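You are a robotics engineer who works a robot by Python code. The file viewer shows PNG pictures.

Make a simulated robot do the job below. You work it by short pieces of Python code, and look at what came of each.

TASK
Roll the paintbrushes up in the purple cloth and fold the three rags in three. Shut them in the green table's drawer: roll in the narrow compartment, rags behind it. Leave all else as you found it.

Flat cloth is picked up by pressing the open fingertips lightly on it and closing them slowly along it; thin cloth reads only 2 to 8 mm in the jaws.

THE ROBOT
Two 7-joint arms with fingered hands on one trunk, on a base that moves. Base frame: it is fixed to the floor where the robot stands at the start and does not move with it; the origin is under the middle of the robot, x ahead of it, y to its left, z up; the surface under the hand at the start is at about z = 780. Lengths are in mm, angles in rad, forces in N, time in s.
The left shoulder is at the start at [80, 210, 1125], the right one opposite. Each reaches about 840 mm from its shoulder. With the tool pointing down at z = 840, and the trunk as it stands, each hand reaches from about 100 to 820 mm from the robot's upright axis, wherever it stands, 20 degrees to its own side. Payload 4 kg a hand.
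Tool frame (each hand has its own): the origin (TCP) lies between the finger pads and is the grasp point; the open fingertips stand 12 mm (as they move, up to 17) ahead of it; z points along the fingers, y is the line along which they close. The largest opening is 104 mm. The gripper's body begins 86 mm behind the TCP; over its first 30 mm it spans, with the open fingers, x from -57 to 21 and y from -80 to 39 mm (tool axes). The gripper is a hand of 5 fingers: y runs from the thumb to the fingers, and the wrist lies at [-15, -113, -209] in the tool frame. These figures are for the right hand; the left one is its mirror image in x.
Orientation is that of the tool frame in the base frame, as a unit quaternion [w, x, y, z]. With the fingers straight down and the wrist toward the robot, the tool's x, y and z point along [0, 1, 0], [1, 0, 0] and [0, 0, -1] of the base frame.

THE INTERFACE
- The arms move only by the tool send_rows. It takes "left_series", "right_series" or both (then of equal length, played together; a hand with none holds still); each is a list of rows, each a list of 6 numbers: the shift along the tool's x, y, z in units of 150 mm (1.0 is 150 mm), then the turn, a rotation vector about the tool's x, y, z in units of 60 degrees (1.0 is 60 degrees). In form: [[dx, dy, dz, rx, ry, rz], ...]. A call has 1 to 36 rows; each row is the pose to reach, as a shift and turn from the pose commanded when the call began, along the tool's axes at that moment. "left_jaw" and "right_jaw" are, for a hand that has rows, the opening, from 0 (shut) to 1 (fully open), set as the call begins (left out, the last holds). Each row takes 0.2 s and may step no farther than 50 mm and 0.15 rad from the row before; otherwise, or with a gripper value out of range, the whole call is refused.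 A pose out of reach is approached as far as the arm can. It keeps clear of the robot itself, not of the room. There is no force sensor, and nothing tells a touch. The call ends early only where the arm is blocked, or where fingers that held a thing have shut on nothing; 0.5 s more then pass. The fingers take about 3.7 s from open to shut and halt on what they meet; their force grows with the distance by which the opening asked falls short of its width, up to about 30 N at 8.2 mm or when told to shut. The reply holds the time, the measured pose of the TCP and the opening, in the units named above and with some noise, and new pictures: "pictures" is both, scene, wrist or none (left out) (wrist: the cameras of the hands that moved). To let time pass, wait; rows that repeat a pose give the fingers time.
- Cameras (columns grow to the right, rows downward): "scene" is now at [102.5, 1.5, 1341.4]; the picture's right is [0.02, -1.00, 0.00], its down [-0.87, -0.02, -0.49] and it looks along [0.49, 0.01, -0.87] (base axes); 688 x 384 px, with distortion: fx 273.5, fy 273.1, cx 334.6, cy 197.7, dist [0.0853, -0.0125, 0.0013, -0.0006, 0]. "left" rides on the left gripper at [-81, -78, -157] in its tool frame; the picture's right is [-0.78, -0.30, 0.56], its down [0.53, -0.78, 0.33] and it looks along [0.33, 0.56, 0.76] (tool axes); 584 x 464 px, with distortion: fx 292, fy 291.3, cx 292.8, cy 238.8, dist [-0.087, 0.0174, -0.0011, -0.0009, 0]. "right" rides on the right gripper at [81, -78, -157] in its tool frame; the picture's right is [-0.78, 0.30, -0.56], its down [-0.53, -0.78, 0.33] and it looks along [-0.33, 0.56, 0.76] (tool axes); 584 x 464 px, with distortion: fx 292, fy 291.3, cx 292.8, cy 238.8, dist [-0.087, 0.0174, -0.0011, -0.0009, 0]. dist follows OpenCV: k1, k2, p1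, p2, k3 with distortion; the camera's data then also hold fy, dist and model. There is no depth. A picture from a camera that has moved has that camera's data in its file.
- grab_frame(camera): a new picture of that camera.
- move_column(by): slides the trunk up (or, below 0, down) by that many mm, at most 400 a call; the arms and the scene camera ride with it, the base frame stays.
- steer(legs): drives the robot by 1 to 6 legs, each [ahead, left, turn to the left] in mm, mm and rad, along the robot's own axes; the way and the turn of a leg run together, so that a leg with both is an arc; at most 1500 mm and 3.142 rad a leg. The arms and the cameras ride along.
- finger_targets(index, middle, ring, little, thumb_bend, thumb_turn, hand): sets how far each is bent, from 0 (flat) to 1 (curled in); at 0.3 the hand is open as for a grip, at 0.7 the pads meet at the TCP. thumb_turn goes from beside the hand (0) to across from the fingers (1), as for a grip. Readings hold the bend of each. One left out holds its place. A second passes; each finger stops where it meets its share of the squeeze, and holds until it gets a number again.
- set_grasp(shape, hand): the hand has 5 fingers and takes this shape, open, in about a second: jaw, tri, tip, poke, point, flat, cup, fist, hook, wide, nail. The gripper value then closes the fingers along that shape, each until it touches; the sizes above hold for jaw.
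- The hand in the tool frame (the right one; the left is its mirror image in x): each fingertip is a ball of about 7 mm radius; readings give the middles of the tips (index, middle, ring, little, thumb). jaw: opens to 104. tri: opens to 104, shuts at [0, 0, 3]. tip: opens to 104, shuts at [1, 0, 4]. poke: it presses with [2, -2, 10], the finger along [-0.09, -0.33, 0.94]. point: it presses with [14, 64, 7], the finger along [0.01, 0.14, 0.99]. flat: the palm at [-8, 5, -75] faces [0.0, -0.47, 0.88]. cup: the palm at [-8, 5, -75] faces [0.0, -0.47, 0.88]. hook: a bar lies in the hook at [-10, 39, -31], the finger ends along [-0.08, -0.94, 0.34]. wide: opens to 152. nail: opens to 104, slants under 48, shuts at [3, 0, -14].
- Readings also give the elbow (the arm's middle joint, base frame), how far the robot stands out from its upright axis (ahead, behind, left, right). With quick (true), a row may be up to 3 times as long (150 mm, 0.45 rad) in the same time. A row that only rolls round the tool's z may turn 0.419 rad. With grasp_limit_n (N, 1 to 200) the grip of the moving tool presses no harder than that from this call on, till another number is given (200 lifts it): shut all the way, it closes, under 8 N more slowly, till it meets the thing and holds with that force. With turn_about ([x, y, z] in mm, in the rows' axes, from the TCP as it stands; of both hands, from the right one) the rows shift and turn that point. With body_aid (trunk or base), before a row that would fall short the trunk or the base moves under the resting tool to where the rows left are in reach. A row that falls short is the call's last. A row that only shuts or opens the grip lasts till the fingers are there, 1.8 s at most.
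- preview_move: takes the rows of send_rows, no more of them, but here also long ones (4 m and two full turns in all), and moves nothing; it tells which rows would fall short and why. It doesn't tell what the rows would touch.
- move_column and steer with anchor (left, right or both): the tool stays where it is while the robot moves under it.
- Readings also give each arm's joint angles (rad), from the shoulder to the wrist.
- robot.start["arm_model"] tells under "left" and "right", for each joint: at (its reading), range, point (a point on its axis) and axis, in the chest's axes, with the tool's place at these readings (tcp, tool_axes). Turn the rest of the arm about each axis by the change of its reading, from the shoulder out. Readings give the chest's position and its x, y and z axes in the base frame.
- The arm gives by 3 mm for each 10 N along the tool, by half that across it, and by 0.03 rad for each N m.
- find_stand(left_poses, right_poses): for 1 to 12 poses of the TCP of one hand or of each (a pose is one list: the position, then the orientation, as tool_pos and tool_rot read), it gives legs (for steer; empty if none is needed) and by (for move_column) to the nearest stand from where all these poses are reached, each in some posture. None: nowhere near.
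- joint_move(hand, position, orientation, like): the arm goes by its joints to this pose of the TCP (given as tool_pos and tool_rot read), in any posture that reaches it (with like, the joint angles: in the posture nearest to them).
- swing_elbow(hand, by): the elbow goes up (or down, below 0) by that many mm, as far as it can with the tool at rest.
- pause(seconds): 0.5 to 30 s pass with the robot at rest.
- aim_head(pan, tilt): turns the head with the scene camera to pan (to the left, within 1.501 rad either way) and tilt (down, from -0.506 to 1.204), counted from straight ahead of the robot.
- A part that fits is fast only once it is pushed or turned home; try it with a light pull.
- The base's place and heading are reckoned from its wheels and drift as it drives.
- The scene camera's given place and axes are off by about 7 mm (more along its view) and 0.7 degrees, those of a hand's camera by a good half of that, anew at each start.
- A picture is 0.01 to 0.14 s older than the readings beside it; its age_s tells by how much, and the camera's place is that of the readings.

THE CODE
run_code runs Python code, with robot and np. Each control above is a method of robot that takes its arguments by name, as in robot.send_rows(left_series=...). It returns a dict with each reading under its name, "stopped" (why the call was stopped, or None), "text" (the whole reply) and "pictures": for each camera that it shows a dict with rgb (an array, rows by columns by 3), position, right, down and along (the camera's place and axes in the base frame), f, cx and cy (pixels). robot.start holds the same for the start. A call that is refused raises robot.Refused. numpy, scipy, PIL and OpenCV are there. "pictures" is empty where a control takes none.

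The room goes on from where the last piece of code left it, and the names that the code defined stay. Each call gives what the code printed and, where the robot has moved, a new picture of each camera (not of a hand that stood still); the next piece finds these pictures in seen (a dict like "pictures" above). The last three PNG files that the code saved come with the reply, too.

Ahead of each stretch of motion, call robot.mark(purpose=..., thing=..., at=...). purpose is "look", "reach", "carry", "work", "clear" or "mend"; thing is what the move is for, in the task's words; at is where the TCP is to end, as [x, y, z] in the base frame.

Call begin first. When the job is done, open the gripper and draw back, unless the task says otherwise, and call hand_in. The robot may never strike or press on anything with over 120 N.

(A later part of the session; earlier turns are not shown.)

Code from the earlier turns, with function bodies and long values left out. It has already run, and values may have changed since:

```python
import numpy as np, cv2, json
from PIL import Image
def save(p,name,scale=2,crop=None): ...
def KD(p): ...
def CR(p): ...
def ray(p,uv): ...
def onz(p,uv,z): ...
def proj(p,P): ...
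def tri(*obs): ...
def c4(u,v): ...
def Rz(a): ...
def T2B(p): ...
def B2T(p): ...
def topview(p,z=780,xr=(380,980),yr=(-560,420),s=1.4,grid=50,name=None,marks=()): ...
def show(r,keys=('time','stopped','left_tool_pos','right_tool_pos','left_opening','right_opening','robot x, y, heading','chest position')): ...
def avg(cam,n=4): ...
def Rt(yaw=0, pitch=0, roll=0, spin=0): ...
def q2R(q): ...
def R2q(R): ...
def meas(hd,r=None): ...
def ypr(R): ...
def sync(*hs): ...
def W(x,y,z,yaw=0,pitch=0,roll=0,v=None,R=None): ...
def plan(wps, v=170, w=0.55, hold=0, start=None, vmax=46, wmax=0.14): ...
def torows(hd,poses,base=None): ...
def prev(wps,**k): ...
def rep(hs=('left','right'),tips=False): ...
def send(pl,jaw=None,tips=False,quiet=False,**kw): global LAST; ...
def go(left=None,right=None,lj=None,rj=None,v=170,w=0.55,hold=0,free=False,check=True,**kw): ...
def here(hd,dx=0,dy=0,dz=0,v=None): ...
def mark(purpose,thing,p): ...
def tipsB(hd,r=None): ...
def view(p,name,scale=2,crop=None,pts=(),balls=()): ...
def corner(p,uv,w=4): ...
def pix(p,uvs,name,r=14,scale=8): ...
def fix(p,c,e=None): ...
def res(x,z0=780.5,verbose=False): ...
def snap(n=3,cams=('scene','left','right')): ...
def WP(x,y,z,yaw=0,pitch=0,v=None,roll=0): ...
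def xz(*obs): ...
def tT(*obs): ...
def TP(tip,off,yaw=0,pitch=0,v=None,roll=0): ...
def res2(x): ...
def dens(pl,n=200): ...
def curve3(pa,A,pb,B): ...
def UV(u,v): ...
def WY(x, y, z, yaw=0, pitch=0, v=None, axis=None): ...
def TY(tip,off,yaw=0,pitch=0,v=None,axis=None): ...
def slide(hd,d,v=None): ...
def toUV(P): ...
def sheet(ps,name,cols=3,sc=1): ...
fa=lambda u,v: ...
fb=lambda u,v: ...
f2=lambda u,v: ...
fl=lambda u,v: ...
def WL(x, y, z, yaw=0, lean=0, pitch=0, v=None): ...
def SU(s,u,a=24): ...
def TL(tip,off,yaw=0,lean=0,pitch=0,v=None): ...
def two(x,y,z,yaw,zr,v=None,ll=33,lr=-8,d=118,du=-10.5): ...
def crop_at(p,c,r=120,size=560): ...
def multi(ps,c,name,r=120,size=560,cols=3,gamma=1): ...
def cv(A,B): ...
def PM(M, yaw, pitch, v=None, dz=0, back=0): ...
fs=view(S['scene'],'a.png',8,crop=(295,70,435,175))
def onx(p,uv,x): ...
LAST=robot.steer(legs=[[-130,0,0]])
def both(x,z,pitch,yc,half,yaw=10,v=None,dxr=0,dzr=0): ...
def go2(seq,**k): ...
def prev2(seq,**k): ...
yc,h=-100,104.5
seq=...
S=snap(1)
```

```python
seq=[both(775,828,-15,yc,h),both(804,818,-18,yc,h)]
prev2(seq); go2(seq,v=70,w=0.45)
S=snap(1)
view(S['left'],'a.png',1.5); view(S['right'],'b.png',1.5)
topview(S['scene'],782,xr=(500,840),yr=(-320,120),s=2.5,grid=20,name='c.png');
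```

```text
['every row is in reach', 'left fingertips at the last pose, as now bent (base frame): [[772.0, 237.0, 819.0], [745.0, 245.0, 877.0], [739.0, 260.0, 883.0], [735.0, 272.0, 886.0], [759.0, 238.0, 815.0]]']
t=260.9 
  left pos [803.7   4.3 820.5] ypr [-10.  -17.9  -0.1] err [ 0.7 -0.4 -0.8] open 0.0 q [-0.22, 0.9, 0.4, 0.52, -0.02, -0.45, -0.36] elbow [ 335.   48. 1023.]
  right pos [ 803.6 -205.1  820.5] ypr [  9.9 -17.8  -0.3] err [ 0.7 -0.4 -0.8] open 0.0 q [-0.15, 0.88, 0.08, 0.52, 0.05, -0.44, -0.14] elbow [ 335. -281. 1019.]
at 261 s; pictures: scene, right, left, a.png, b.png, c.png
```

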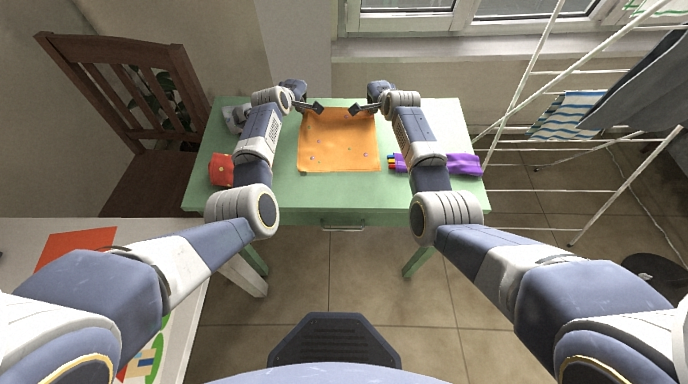

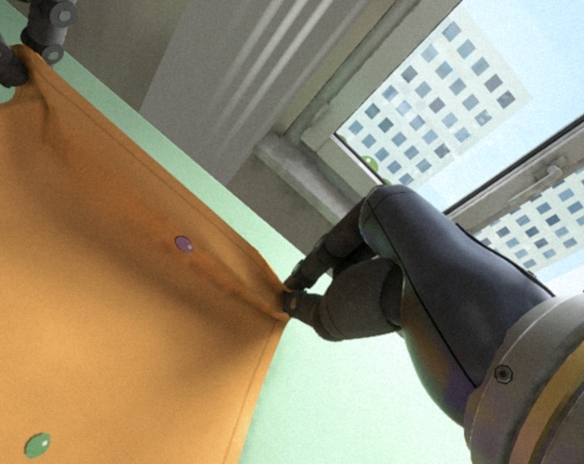

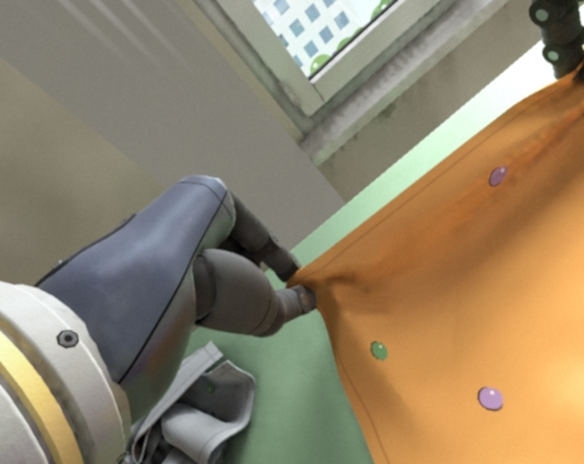

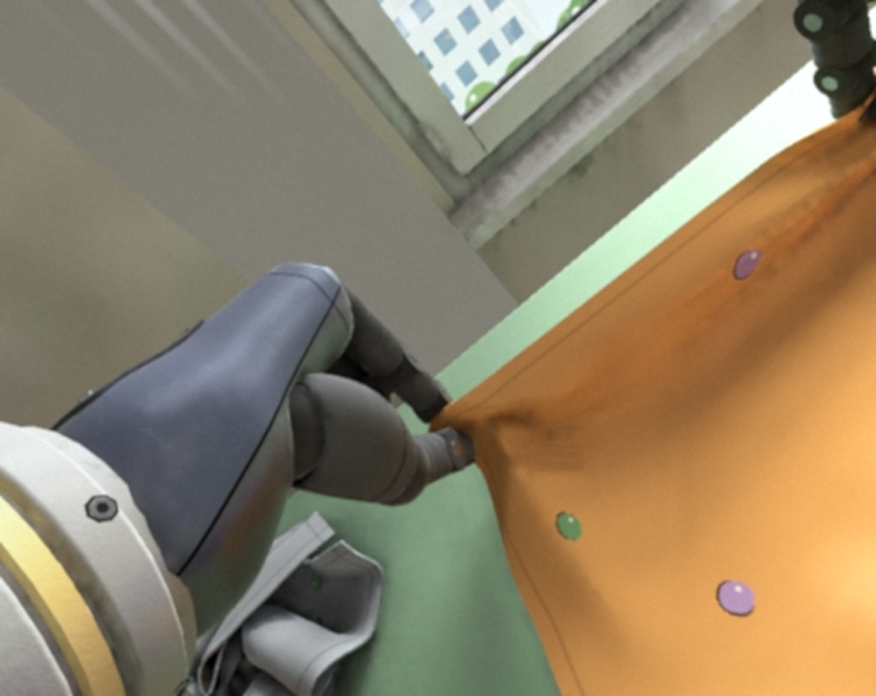

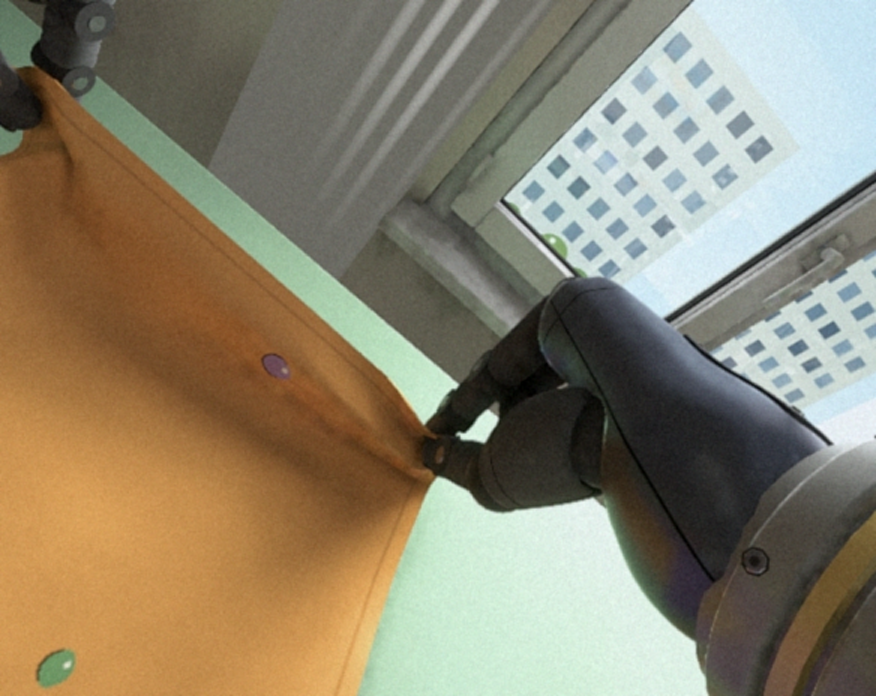

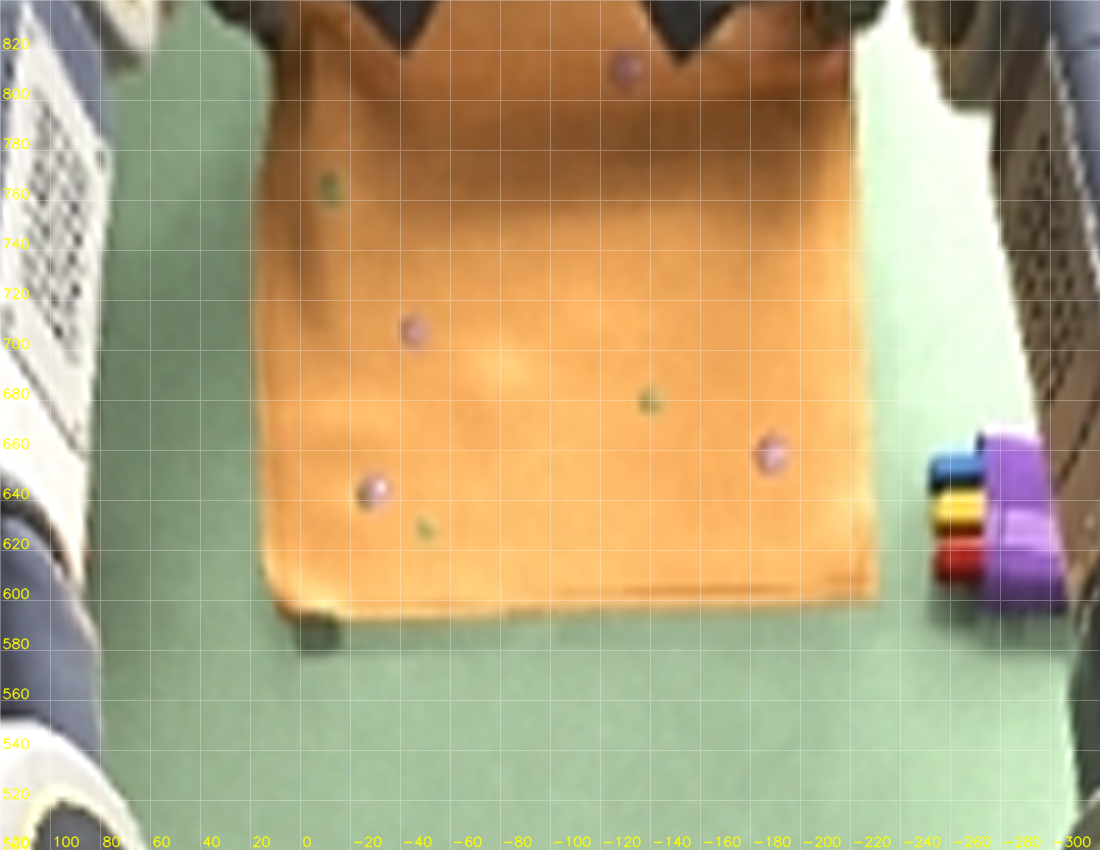

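```python
seq=[both(782,838,-18,yc-0.5,h,dxr=1),both(754,843,-20,yc-1.5,h,dxr=3),both(725,832,-23,yc-2.5,h,dxr=5),both(705,813,-26,yc-3,h,dxr=6),both(697,798,-28,yc-3,h,dxr=6)]
go2(seq,v=75,w=0.45)
S=snap(1)
view(S['left'],'a.png',1.5); view(S['right'],'b.png',1.5)
topview(S['scene'],784,xr=(500,840),yr=(-320,120),s=2.5,grid=20,name='c.png');
```

```text
t=263.3 
  left pos [696.    1.5 800.3] ypr [ -9.9 -27.7  -0.1] err [ 0.7 -0.3 -0.8] open 0.0 q [-0.39, 0.37, 0.38, 1.14, 0.17, -0.38, -0.34] elbow [201.  62. 939.]
  right pos [ 700.9 -208.4  801.2] ypr [ 10.2 -28.   -0.1] err [-0.5 -0.6  0.1] open 0.0 q [-0.19, 0.37, 0.06, 1.12, 0.09, -0.36, -0.13] elbow [ 207. -298.  938.]
at 263 s; pictures: scene, right, left, a.png, b.png, c.png
```

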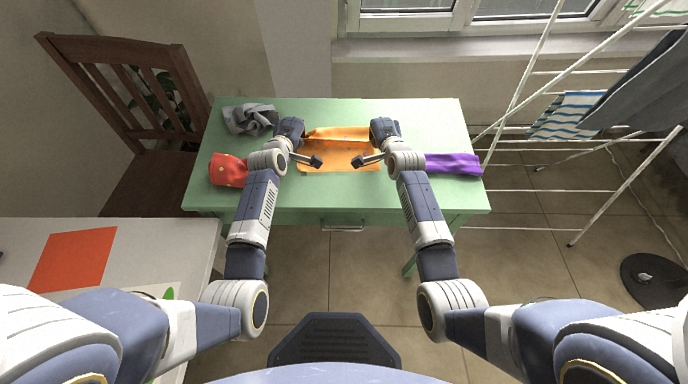

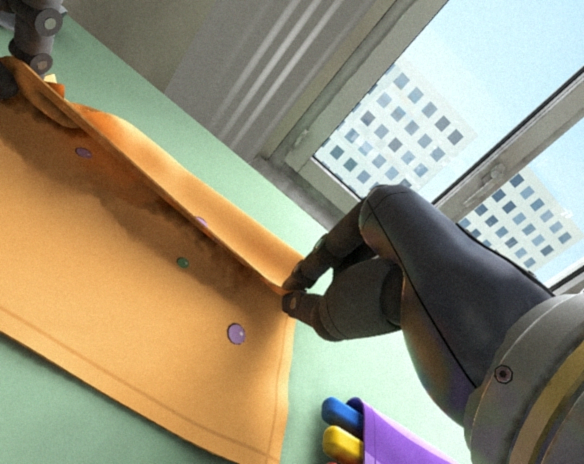

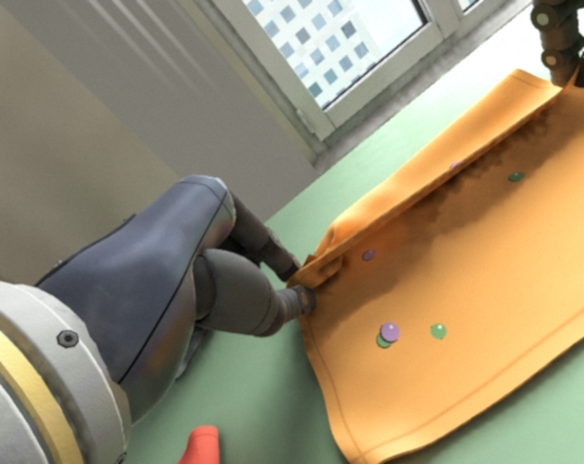

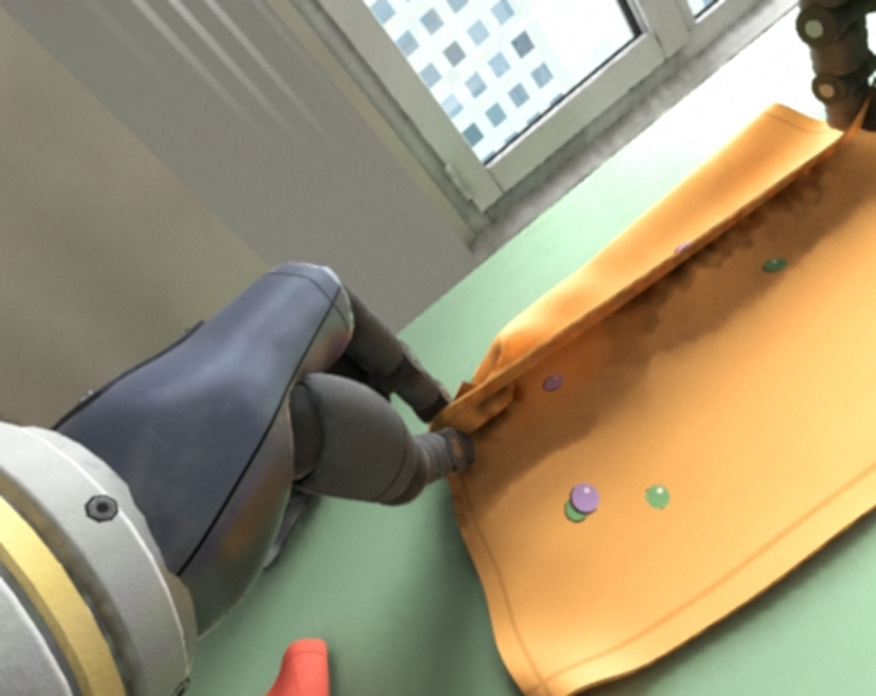

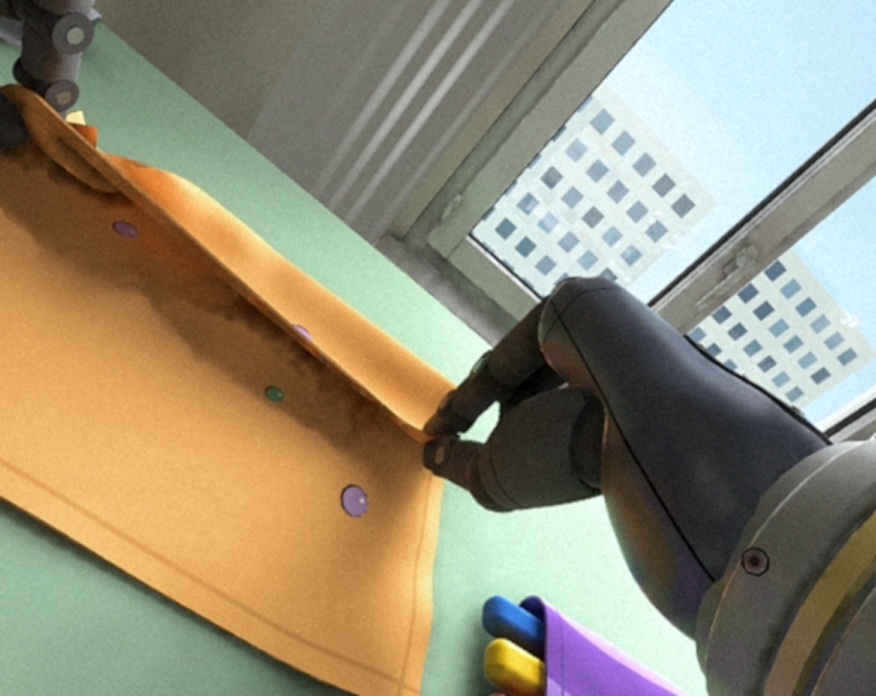

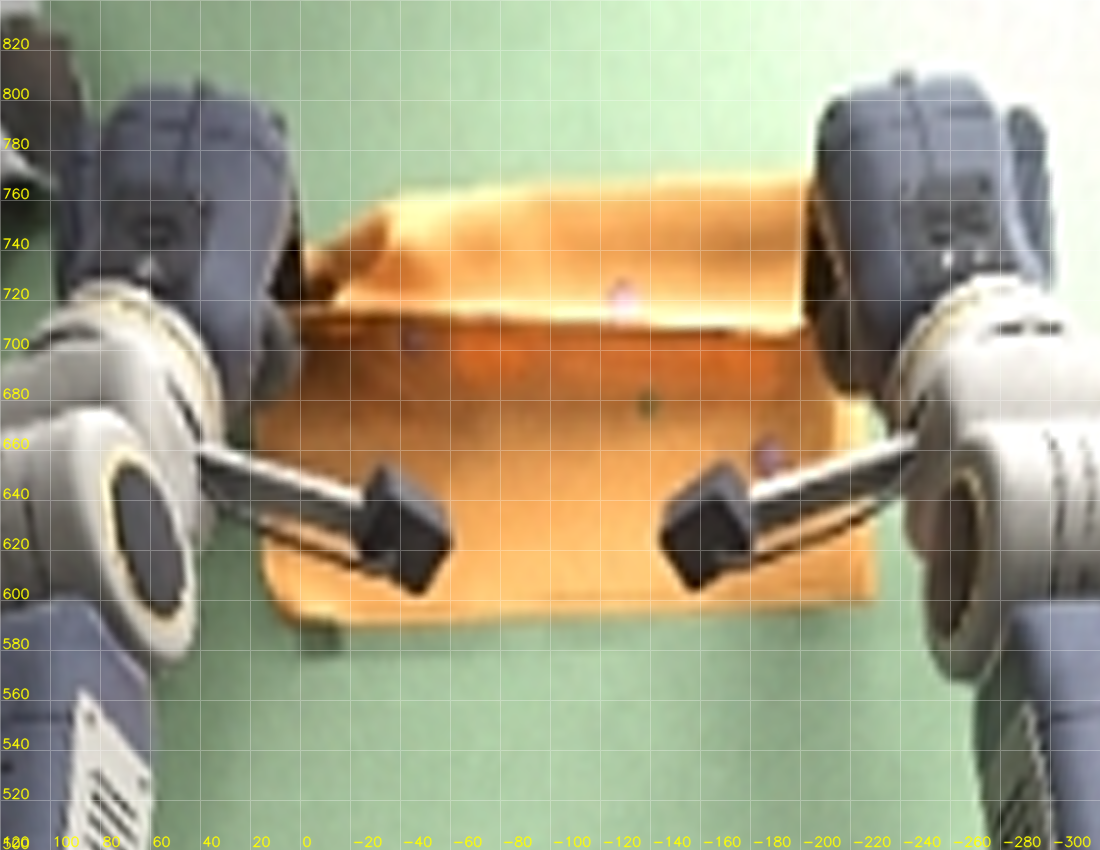

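```python
mark('clear','orange rag',(630,5,845))
go(left=[here('left',dx=-3)],right=[here('right',dx=-3)],lj=20,rj=20,hold=1,quiet=True)
L=[PM((676,4,800),-10,-26),PM((650,6,818),-10,-18),PM((622,6,850),-10,-10)]
R=[PM((682,-210,800),10,-26),PM((656,-212,818),10,-18),PM((628,-214,850),10,-10)]
go(left=L,right=R,v=80,w=0.45)
S=snap(1); Pp=S
view(S['left'],'a.png',2); view(S['right'],'b.png',2)
a=topview(S['left'],783,xr=(560,800),yr=(-260,60),s=2.5,grid=20);b=topview(S['right'],783,xr=(560,800),yr=(-260,60),s=2.5,grid=20)
Image.fromarray(np.hstack([a,b])).save('c.png')
```

```text
t=266.7 
  left pos [621.4   5.9 854.4] ypr [-10.  -10.1   0. ] err [-0.  -0.2  1. ] open 18.2 q [-0.52, 0.37, 0.46, 1.53, -0.05, -1.04, -0.16] elbow [193.  52. 938.]
  right pos [ 626.4 -214.3  853.4] ypr [ 10.  -10.2   0.2] err [-1.  -0.2 -0. ] open 18.2 q [-0.22, 0.35, 0.08, 1.51, 0.0, -1.03, -0.04] elbow [ 201. -295.  936.]
at 267 s; pictures: scene, right, left, a.png, b.png, c.png
```

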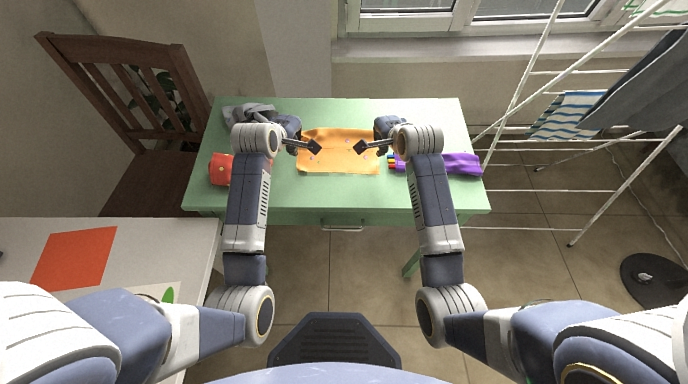

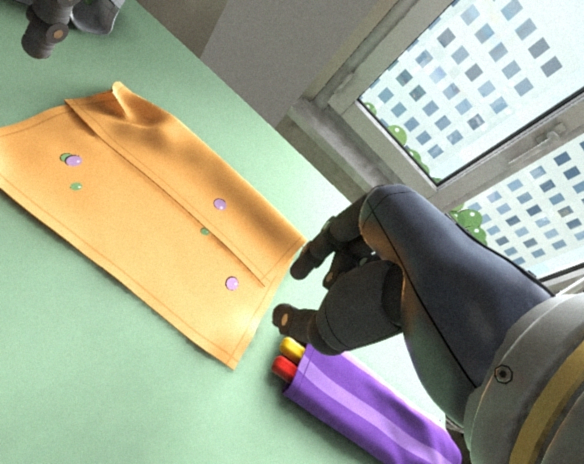

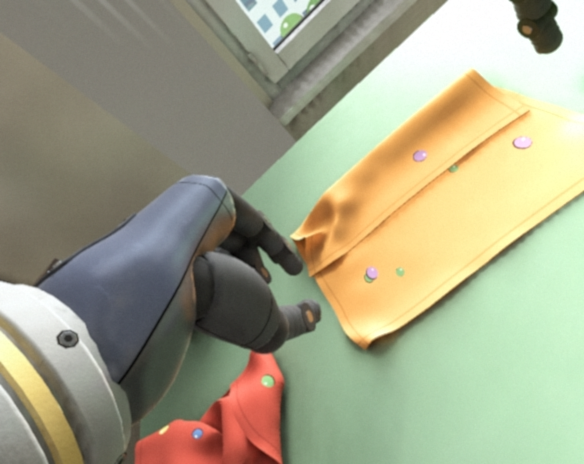

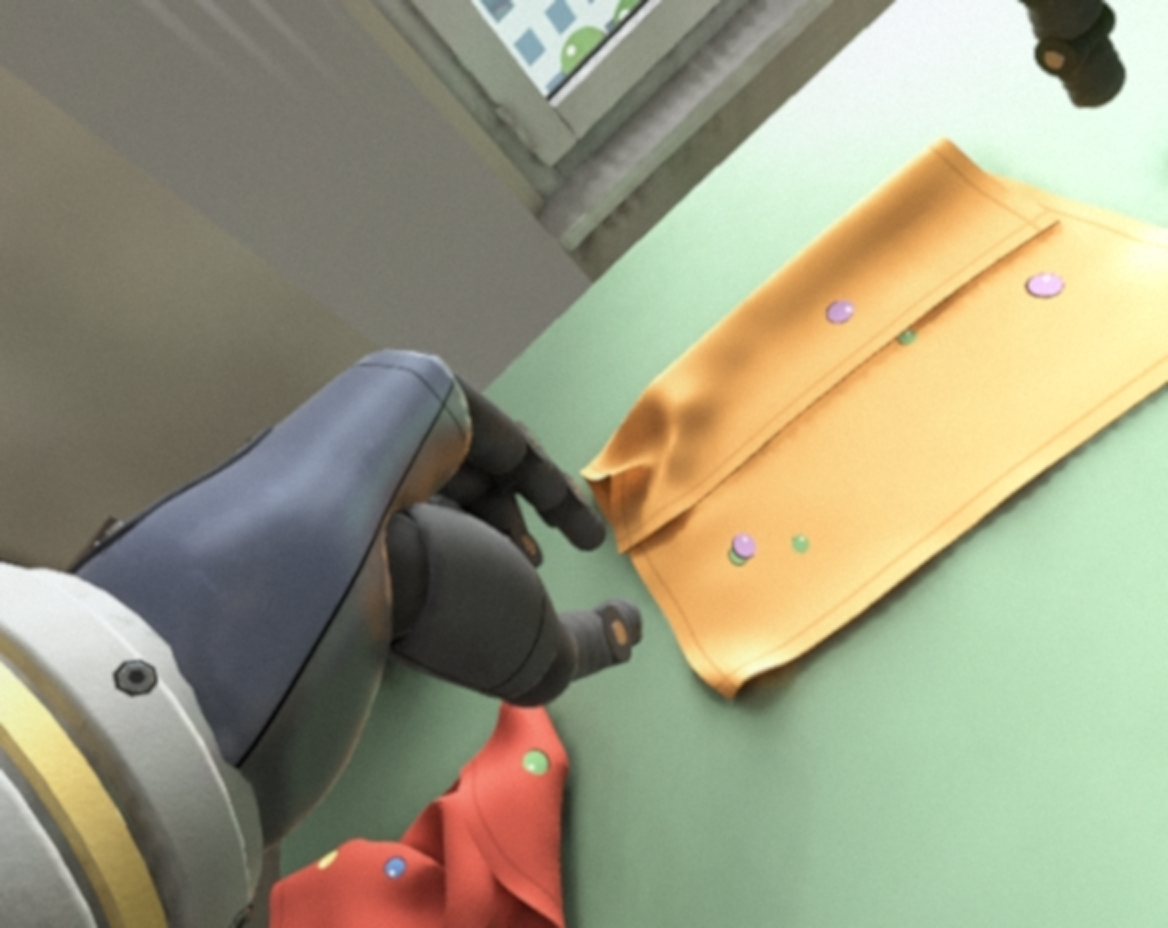

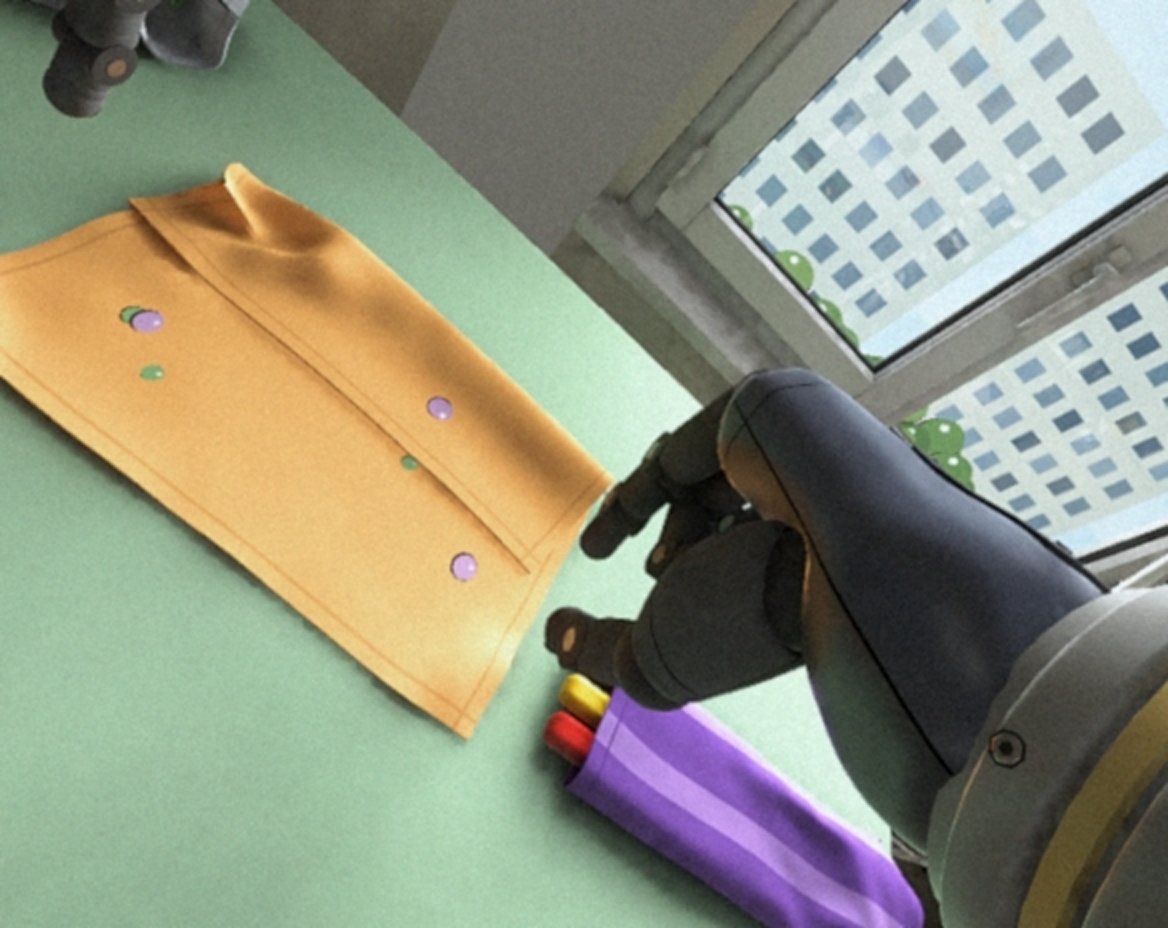

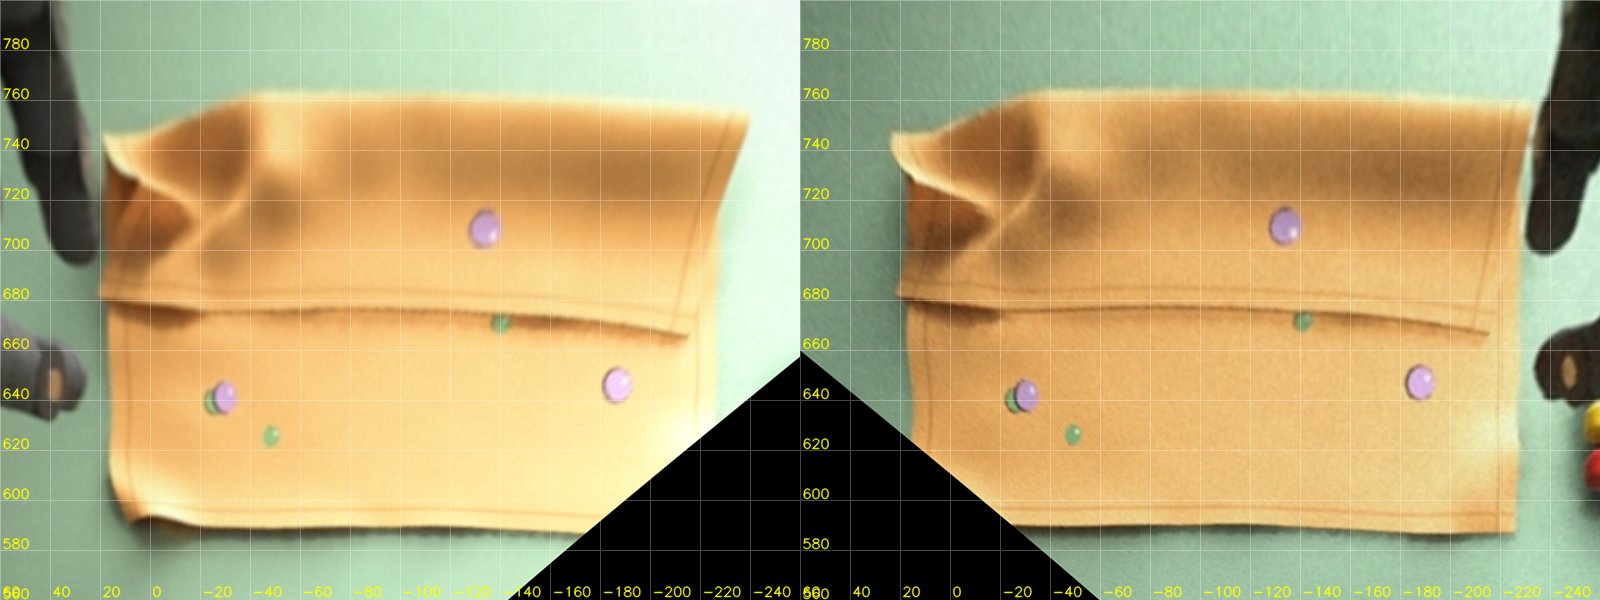

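```python
def PF(tip,yaw,pitch,w,v=None):
    # place the index fingertip centre, opening w
    return TY(tip,(0,w/2+7.5,4.0),yaw,pitch,v)
yl,yr=4,-213
mark('work','orange rag',(470,yl,784))
A=[(PF((622,yl,812),-10,2,30),PF((620,yr,812),10,2,30)),(PF((622,yl,787.3),-10,3,30,40),PF((620,yr,787.3),10,3,30,40))]
B=[(PF((555,yl,787.3),-10,3,30),PF((554,yr,787.3),10,3,30)),(PF((488,yl,787.3),-10,0,30),PF((487,yr,787.3),10,0,30))]
C=[(PF((488,yl,790),-10,-34,30),PF((487,yr,790),10,-34,30))]
prev2(A+B+C)
go2(A,lj=30,rj=30,v=90,hold=1,tips=True)
go2(B,v=70,tips=False)
S=snap(1)
view(S['left'],'a.png',2); view(S['right'],'b.png',2)
topview(S['scene'],783,xr=(420,700),yr=(-320,120),s=2.5,grid=20,name='c.png');
```

```text
['every row is in reach', 'left fingertips at the last pose, as now bent (base frame): [[461.0, 146.0, 787.0], [415.0, 148.0, 817.0], [406.0, 163.0, 822.0], [400.0, 174.0, 827.0], [432.0, 142.0, 768.0]]']
t=268.5 
  left pos [599.9   7.2 793.3] ypr [-9.9  3.1 -0.1] err [-0.2 -0.7  0.8] open 27.7 q [-0.49, 0.42, 0.46, 1.35, -0.1, -1.14, -0.14] elbow [207.  48. 943.]
    tips [[0.0, 22.7, 4.3], [6.8, -4.3, -46.8], [24.6, -7.2, -55.3], [35.4, -7.8, -61.5], [0.1, -23.6, 3.8]] bend [0.58, 0.93, 0.95, 0.96, 0.59, 1.0]
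  right pos [ 597.8 -216.8  793.9] ypr [10.1  2.9  0.3] err [-0.2  0.1  1.4] open 27.7 q [-0.22, 0.38, 0.07, 1.37, -0.01, -1.15, -0.03] elbow [ 208. -294.  938.]
    tips [[0.1, 21.9, 3.5], [-9.3, -3.2, -47.6], [-25.1, -7.0, -55.3], [-36.2, -9.2, -62.0], [-0.6, -23.9, 3.6]] bend [0.58, 0.93, 0.95, 0.96, 0.6, 1.0]
t=271.0 
  left pos [466.1   6.9 791.6] ypr [-10.2   0.1  -0.1] err [ 0.3 -1.   0.3] open 31.5 q [-0.65, -0.09, 0.36, 1.84, -0.04, -1.11, 0.13] elbow [ 77. 127. 927.]
  right pos [ 465.6 -217.8  792.6] ypr [ 9.8 -0.2 -0.3] err [ 0.7 -0.9  1.3] open 27.7 q [-0.29, -0.09, 0.02, 1.85, -0.07, -1.11, 0.11] elbow [  73. -329.  927.]
at 271 s; pictures: scene, right, left, a.png, b.png, c.png
```

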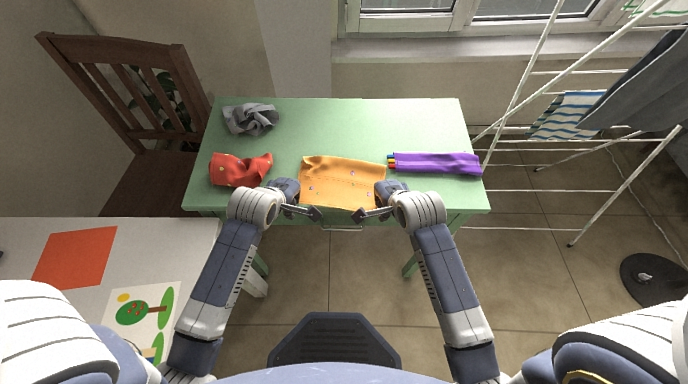

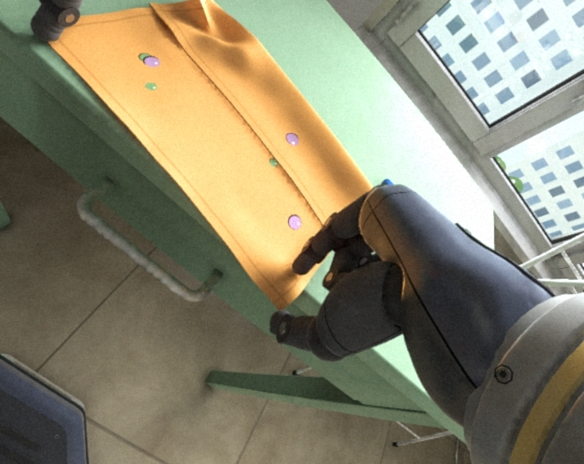

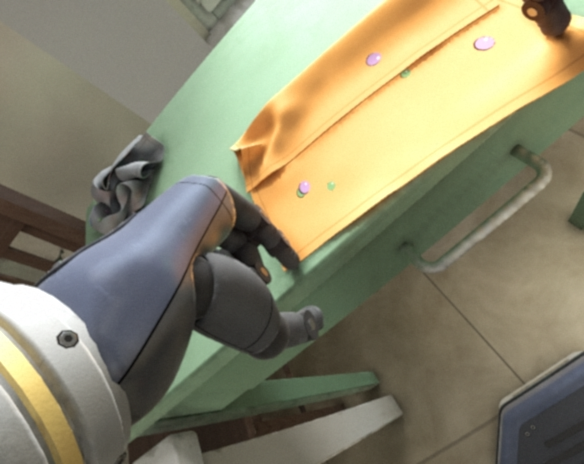

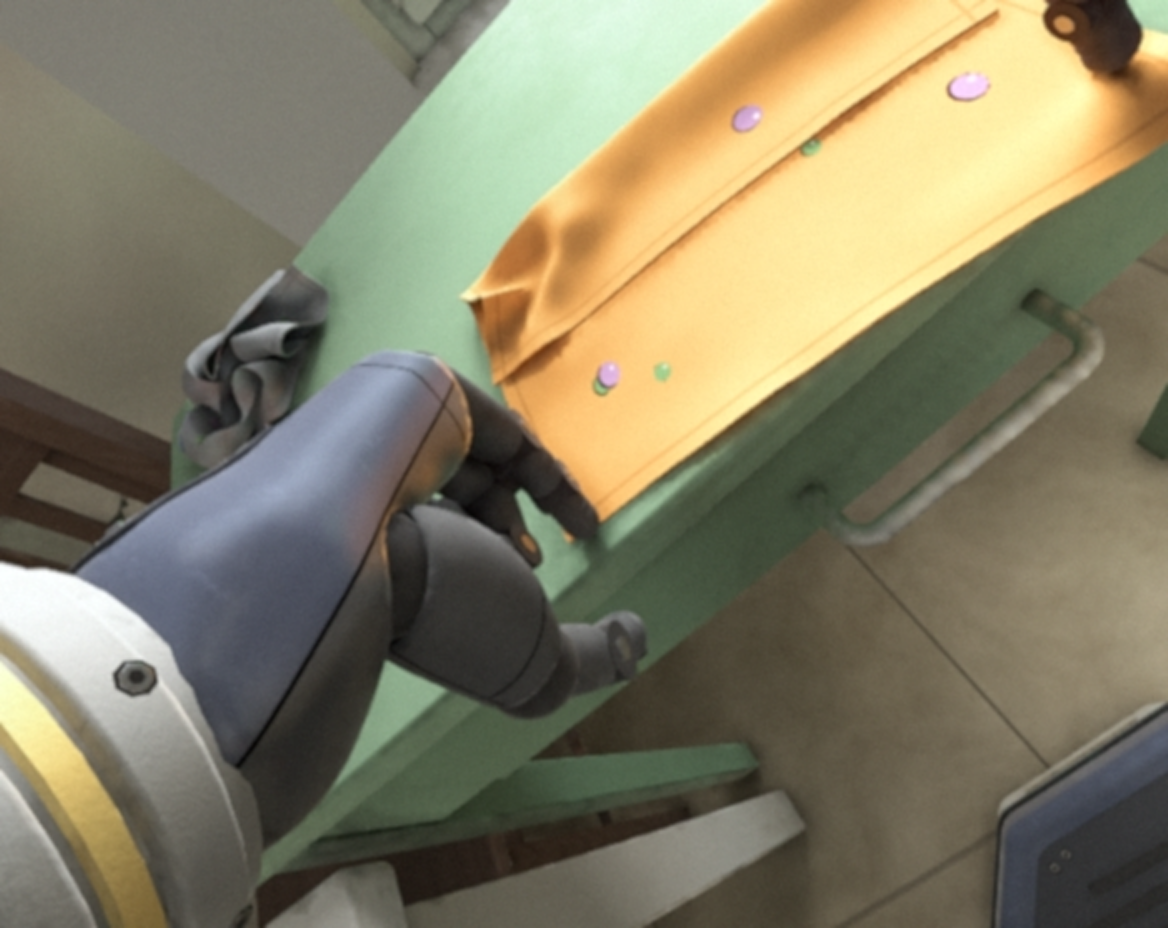

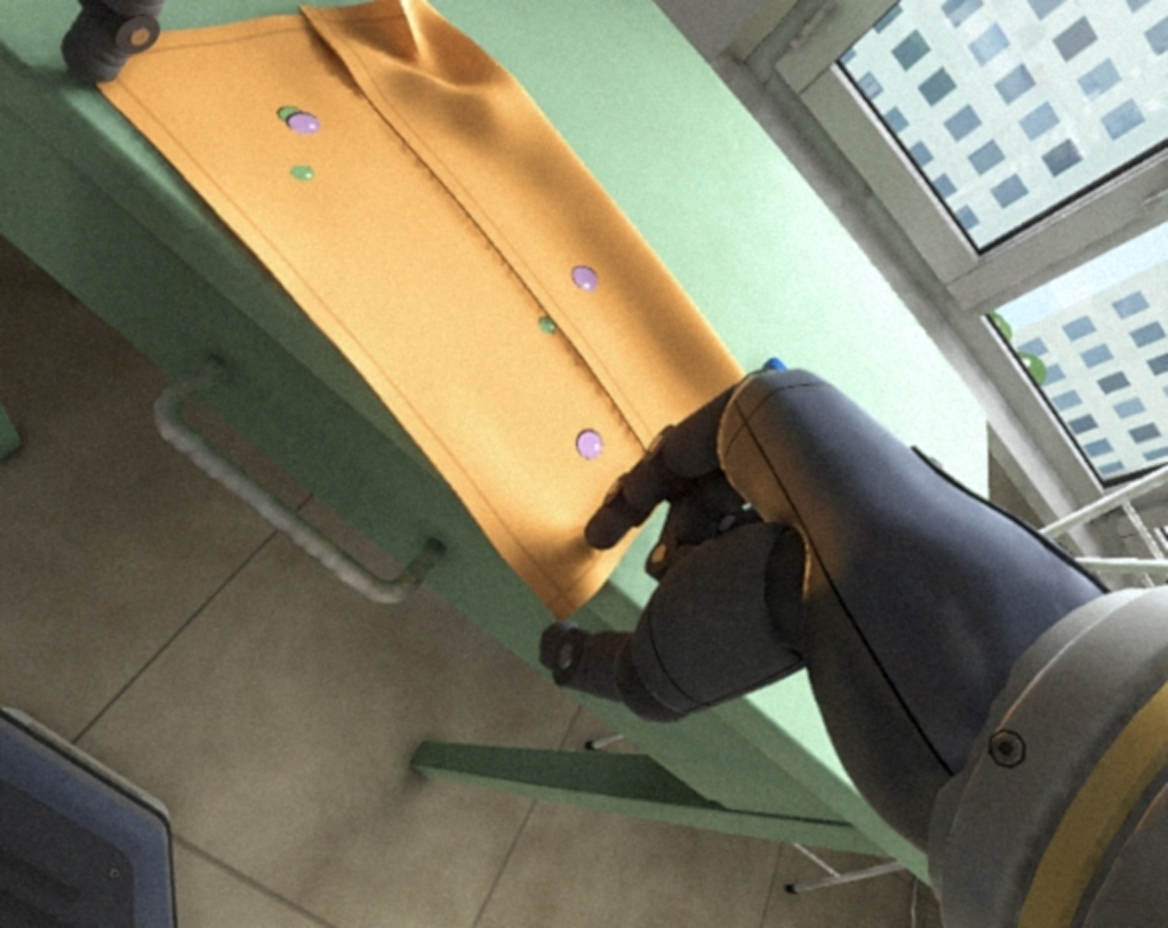

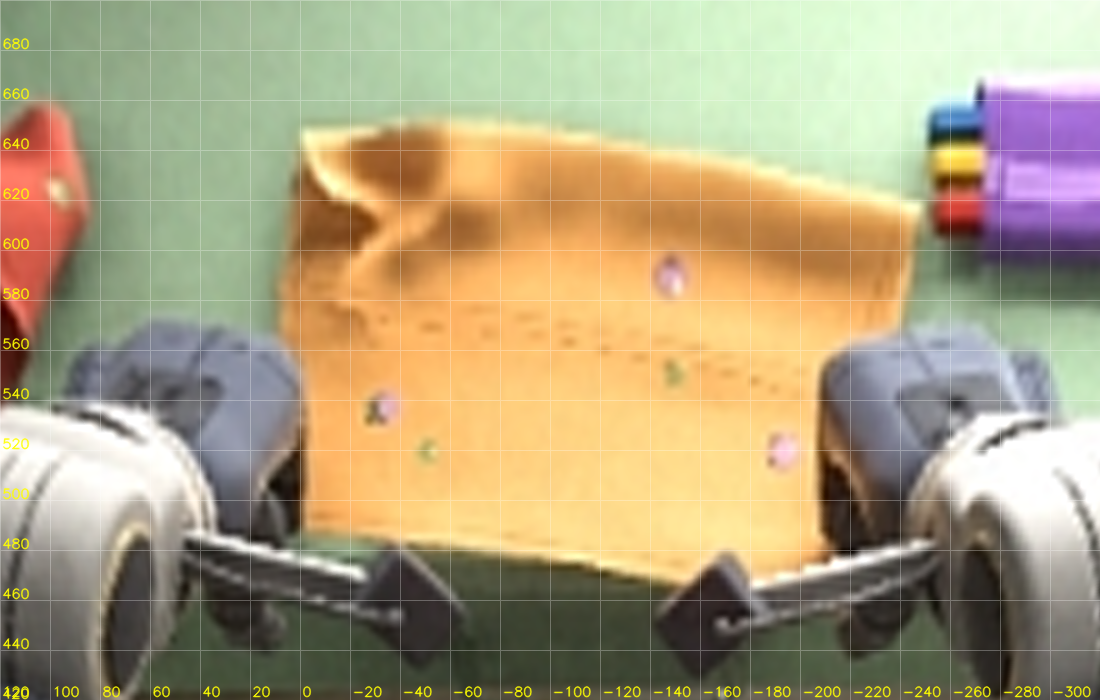

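```python
mark('mend','orange rag',(470,2,791))
go(left=[PF((492,3,797),-10,3,30),PF((517,-2,798),-10,5,30),PF((522,-3,786.3),-10,5,30,30)],v=70,quiet=True)
go(left=[PF((488,2,786.3),-10,2,30)],v=35,tips=True)
S=snap(1)
view(S['left'],'a.png',2)
a=topview(S['left'],782,xr=(420,660),yr=(-260,60),s=2.5,grid=20);b=topview(S['right'],782,xr=(420,660),yr=(-260,60),s=2.5,grid=20)
Image.fromarray(np.hstack([a,b])).save('c.png')
```

```text
t=274.0 
  left pos [465.6   4.7 792.2] ypr [-9.9  2.  -0.2] err [-0.4 -1.2  1.1] open 31.5 q [-0.64, -0.06, 0.36, 1.83, -0.04, -1.16, 0.12] elbow [ 85. 120. 926.]
    tips [[-0.8, 22.1, 2.9], [6.8, -4.3, -46.8], [24.6, -7.2, -55.3], [35.4, -7.8, -61.5], [0.1, -23.6, 3.8]] bend [0.58, 0.93, 0.95, 0.96, 0.59, 1.0]
at 274 s; pictures: scene, a.png, c.png
```

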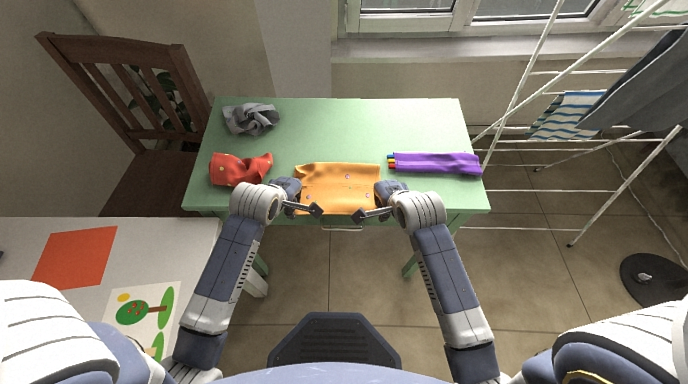

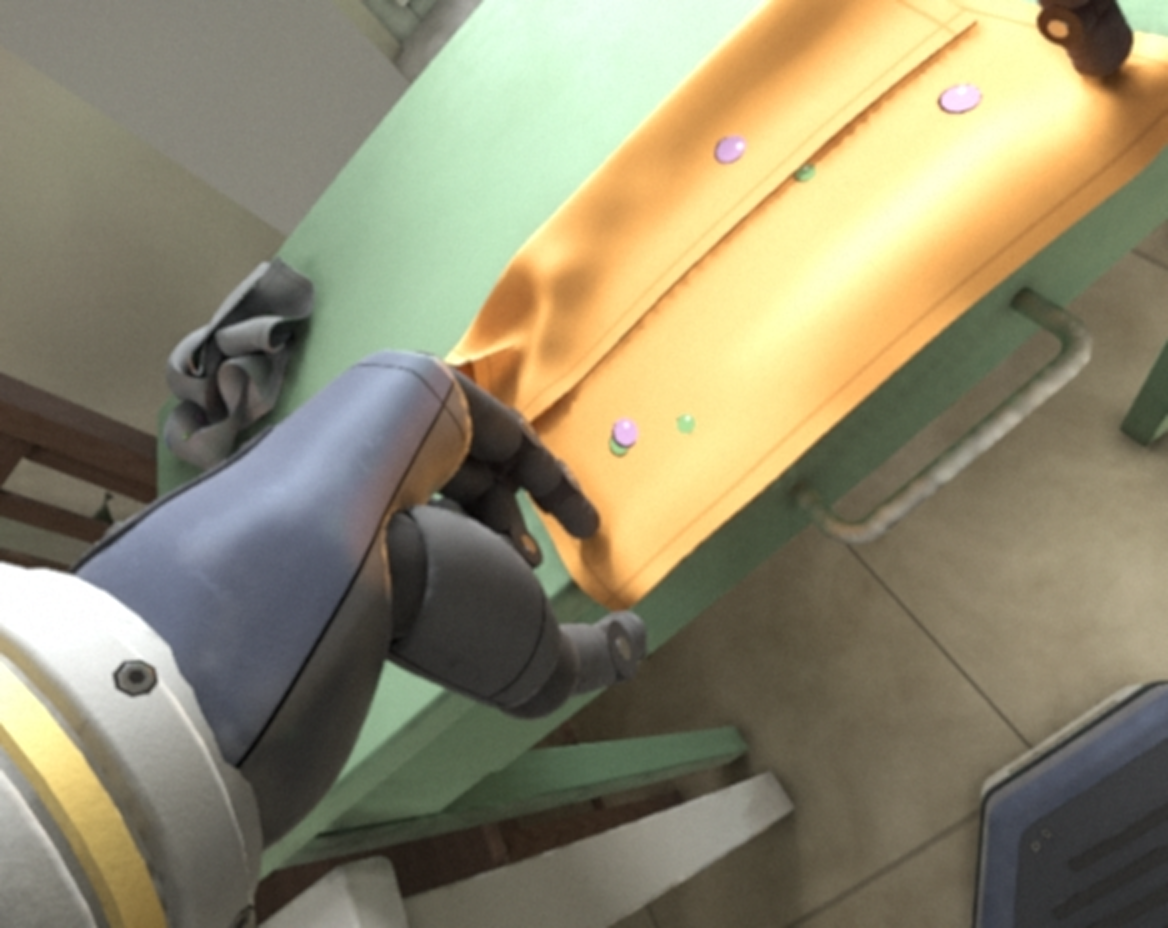

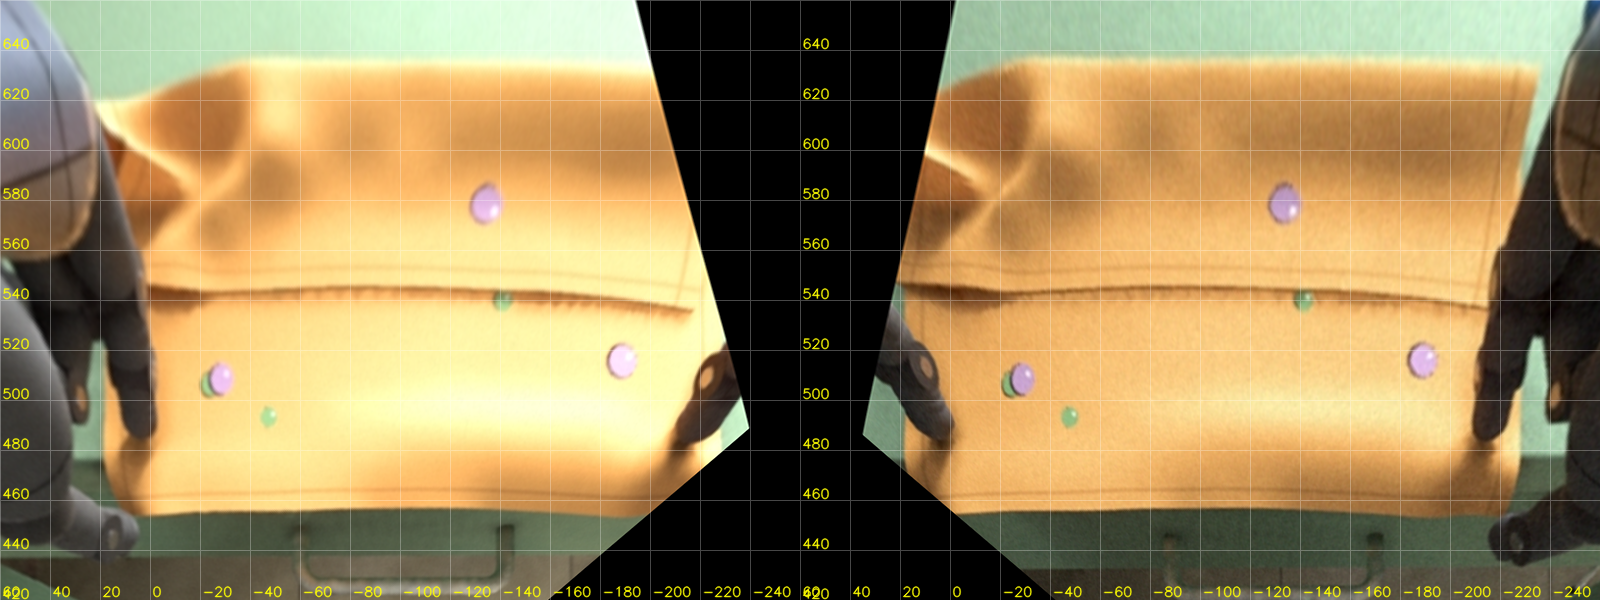

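```python
def PT(tip,yaw,pitch,w,v=None):
    # place the thumb tip centre, opening w
    return TY(tip,(0,-(w/2+7.5),3.0),yaw,pitch,v)
def T2(x,z,pitch,w,yl,yr,v=None,yaw=10,dxr=0): return PT((x,yl,z),-yaw,pitch,w,v),PT((x+dxr,yr,z),yaw,pitch,w,v)
yl,yr=4,-213
A=[T2(438,776,-18,38,yl+6,yr-5),T2(446,757,-38,38,yl+3,yr-2),T2(463,761,-40,38,yl,yr,45),T2(465.5,777,-40,38,yl,yr,45)]
B=[T2(465.5,782,-40,0,yl,yr,15)]
prev2(A+B)
go2(A,lj=38,rj=38,v=70,w=0.5)
S=snap(1,('left','right'))
a=crop_at(S['left'],(470,yl,785),60,600)[0]; b=crop_at(S['right'],(470,yr,785),60,600)[0]; Image.fromarray(np.hstack([a,b])).save('a.png')
```

```text
['every row is in reach', 'left fingertips at the last pose, as now bent (base frame): [[467.0, 142.0, 800.0], [414.0, 144.0, 822.0], [404.0, 159.0, 827.0], [398.0, 170.0, 831.0], [432.0, 138.0, 772.0]]']
t=276.9 
  left pos [483.5   0.8 796.6] ypr [-10.2 -39.8   0.1] err [-0.1 -0.   0.3] open 38.8 q [0.31, -0.44, -0.35, 1.66, -1.09, 0.15, 0.89] elbow [-23.  66. 962.]
  right pos [ 483.2 -210.   796.7] ypr [  9.8 -39.9   0.1] err [-0.4 -0.1  0.4] open 37.2 q [0.16, -0.43, -0.27, 1.66, -0.56, 0.1, 0.44] elbow [ -22. -299.  959.]
at 277 s; pictures: scene, right, left, a.png
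```

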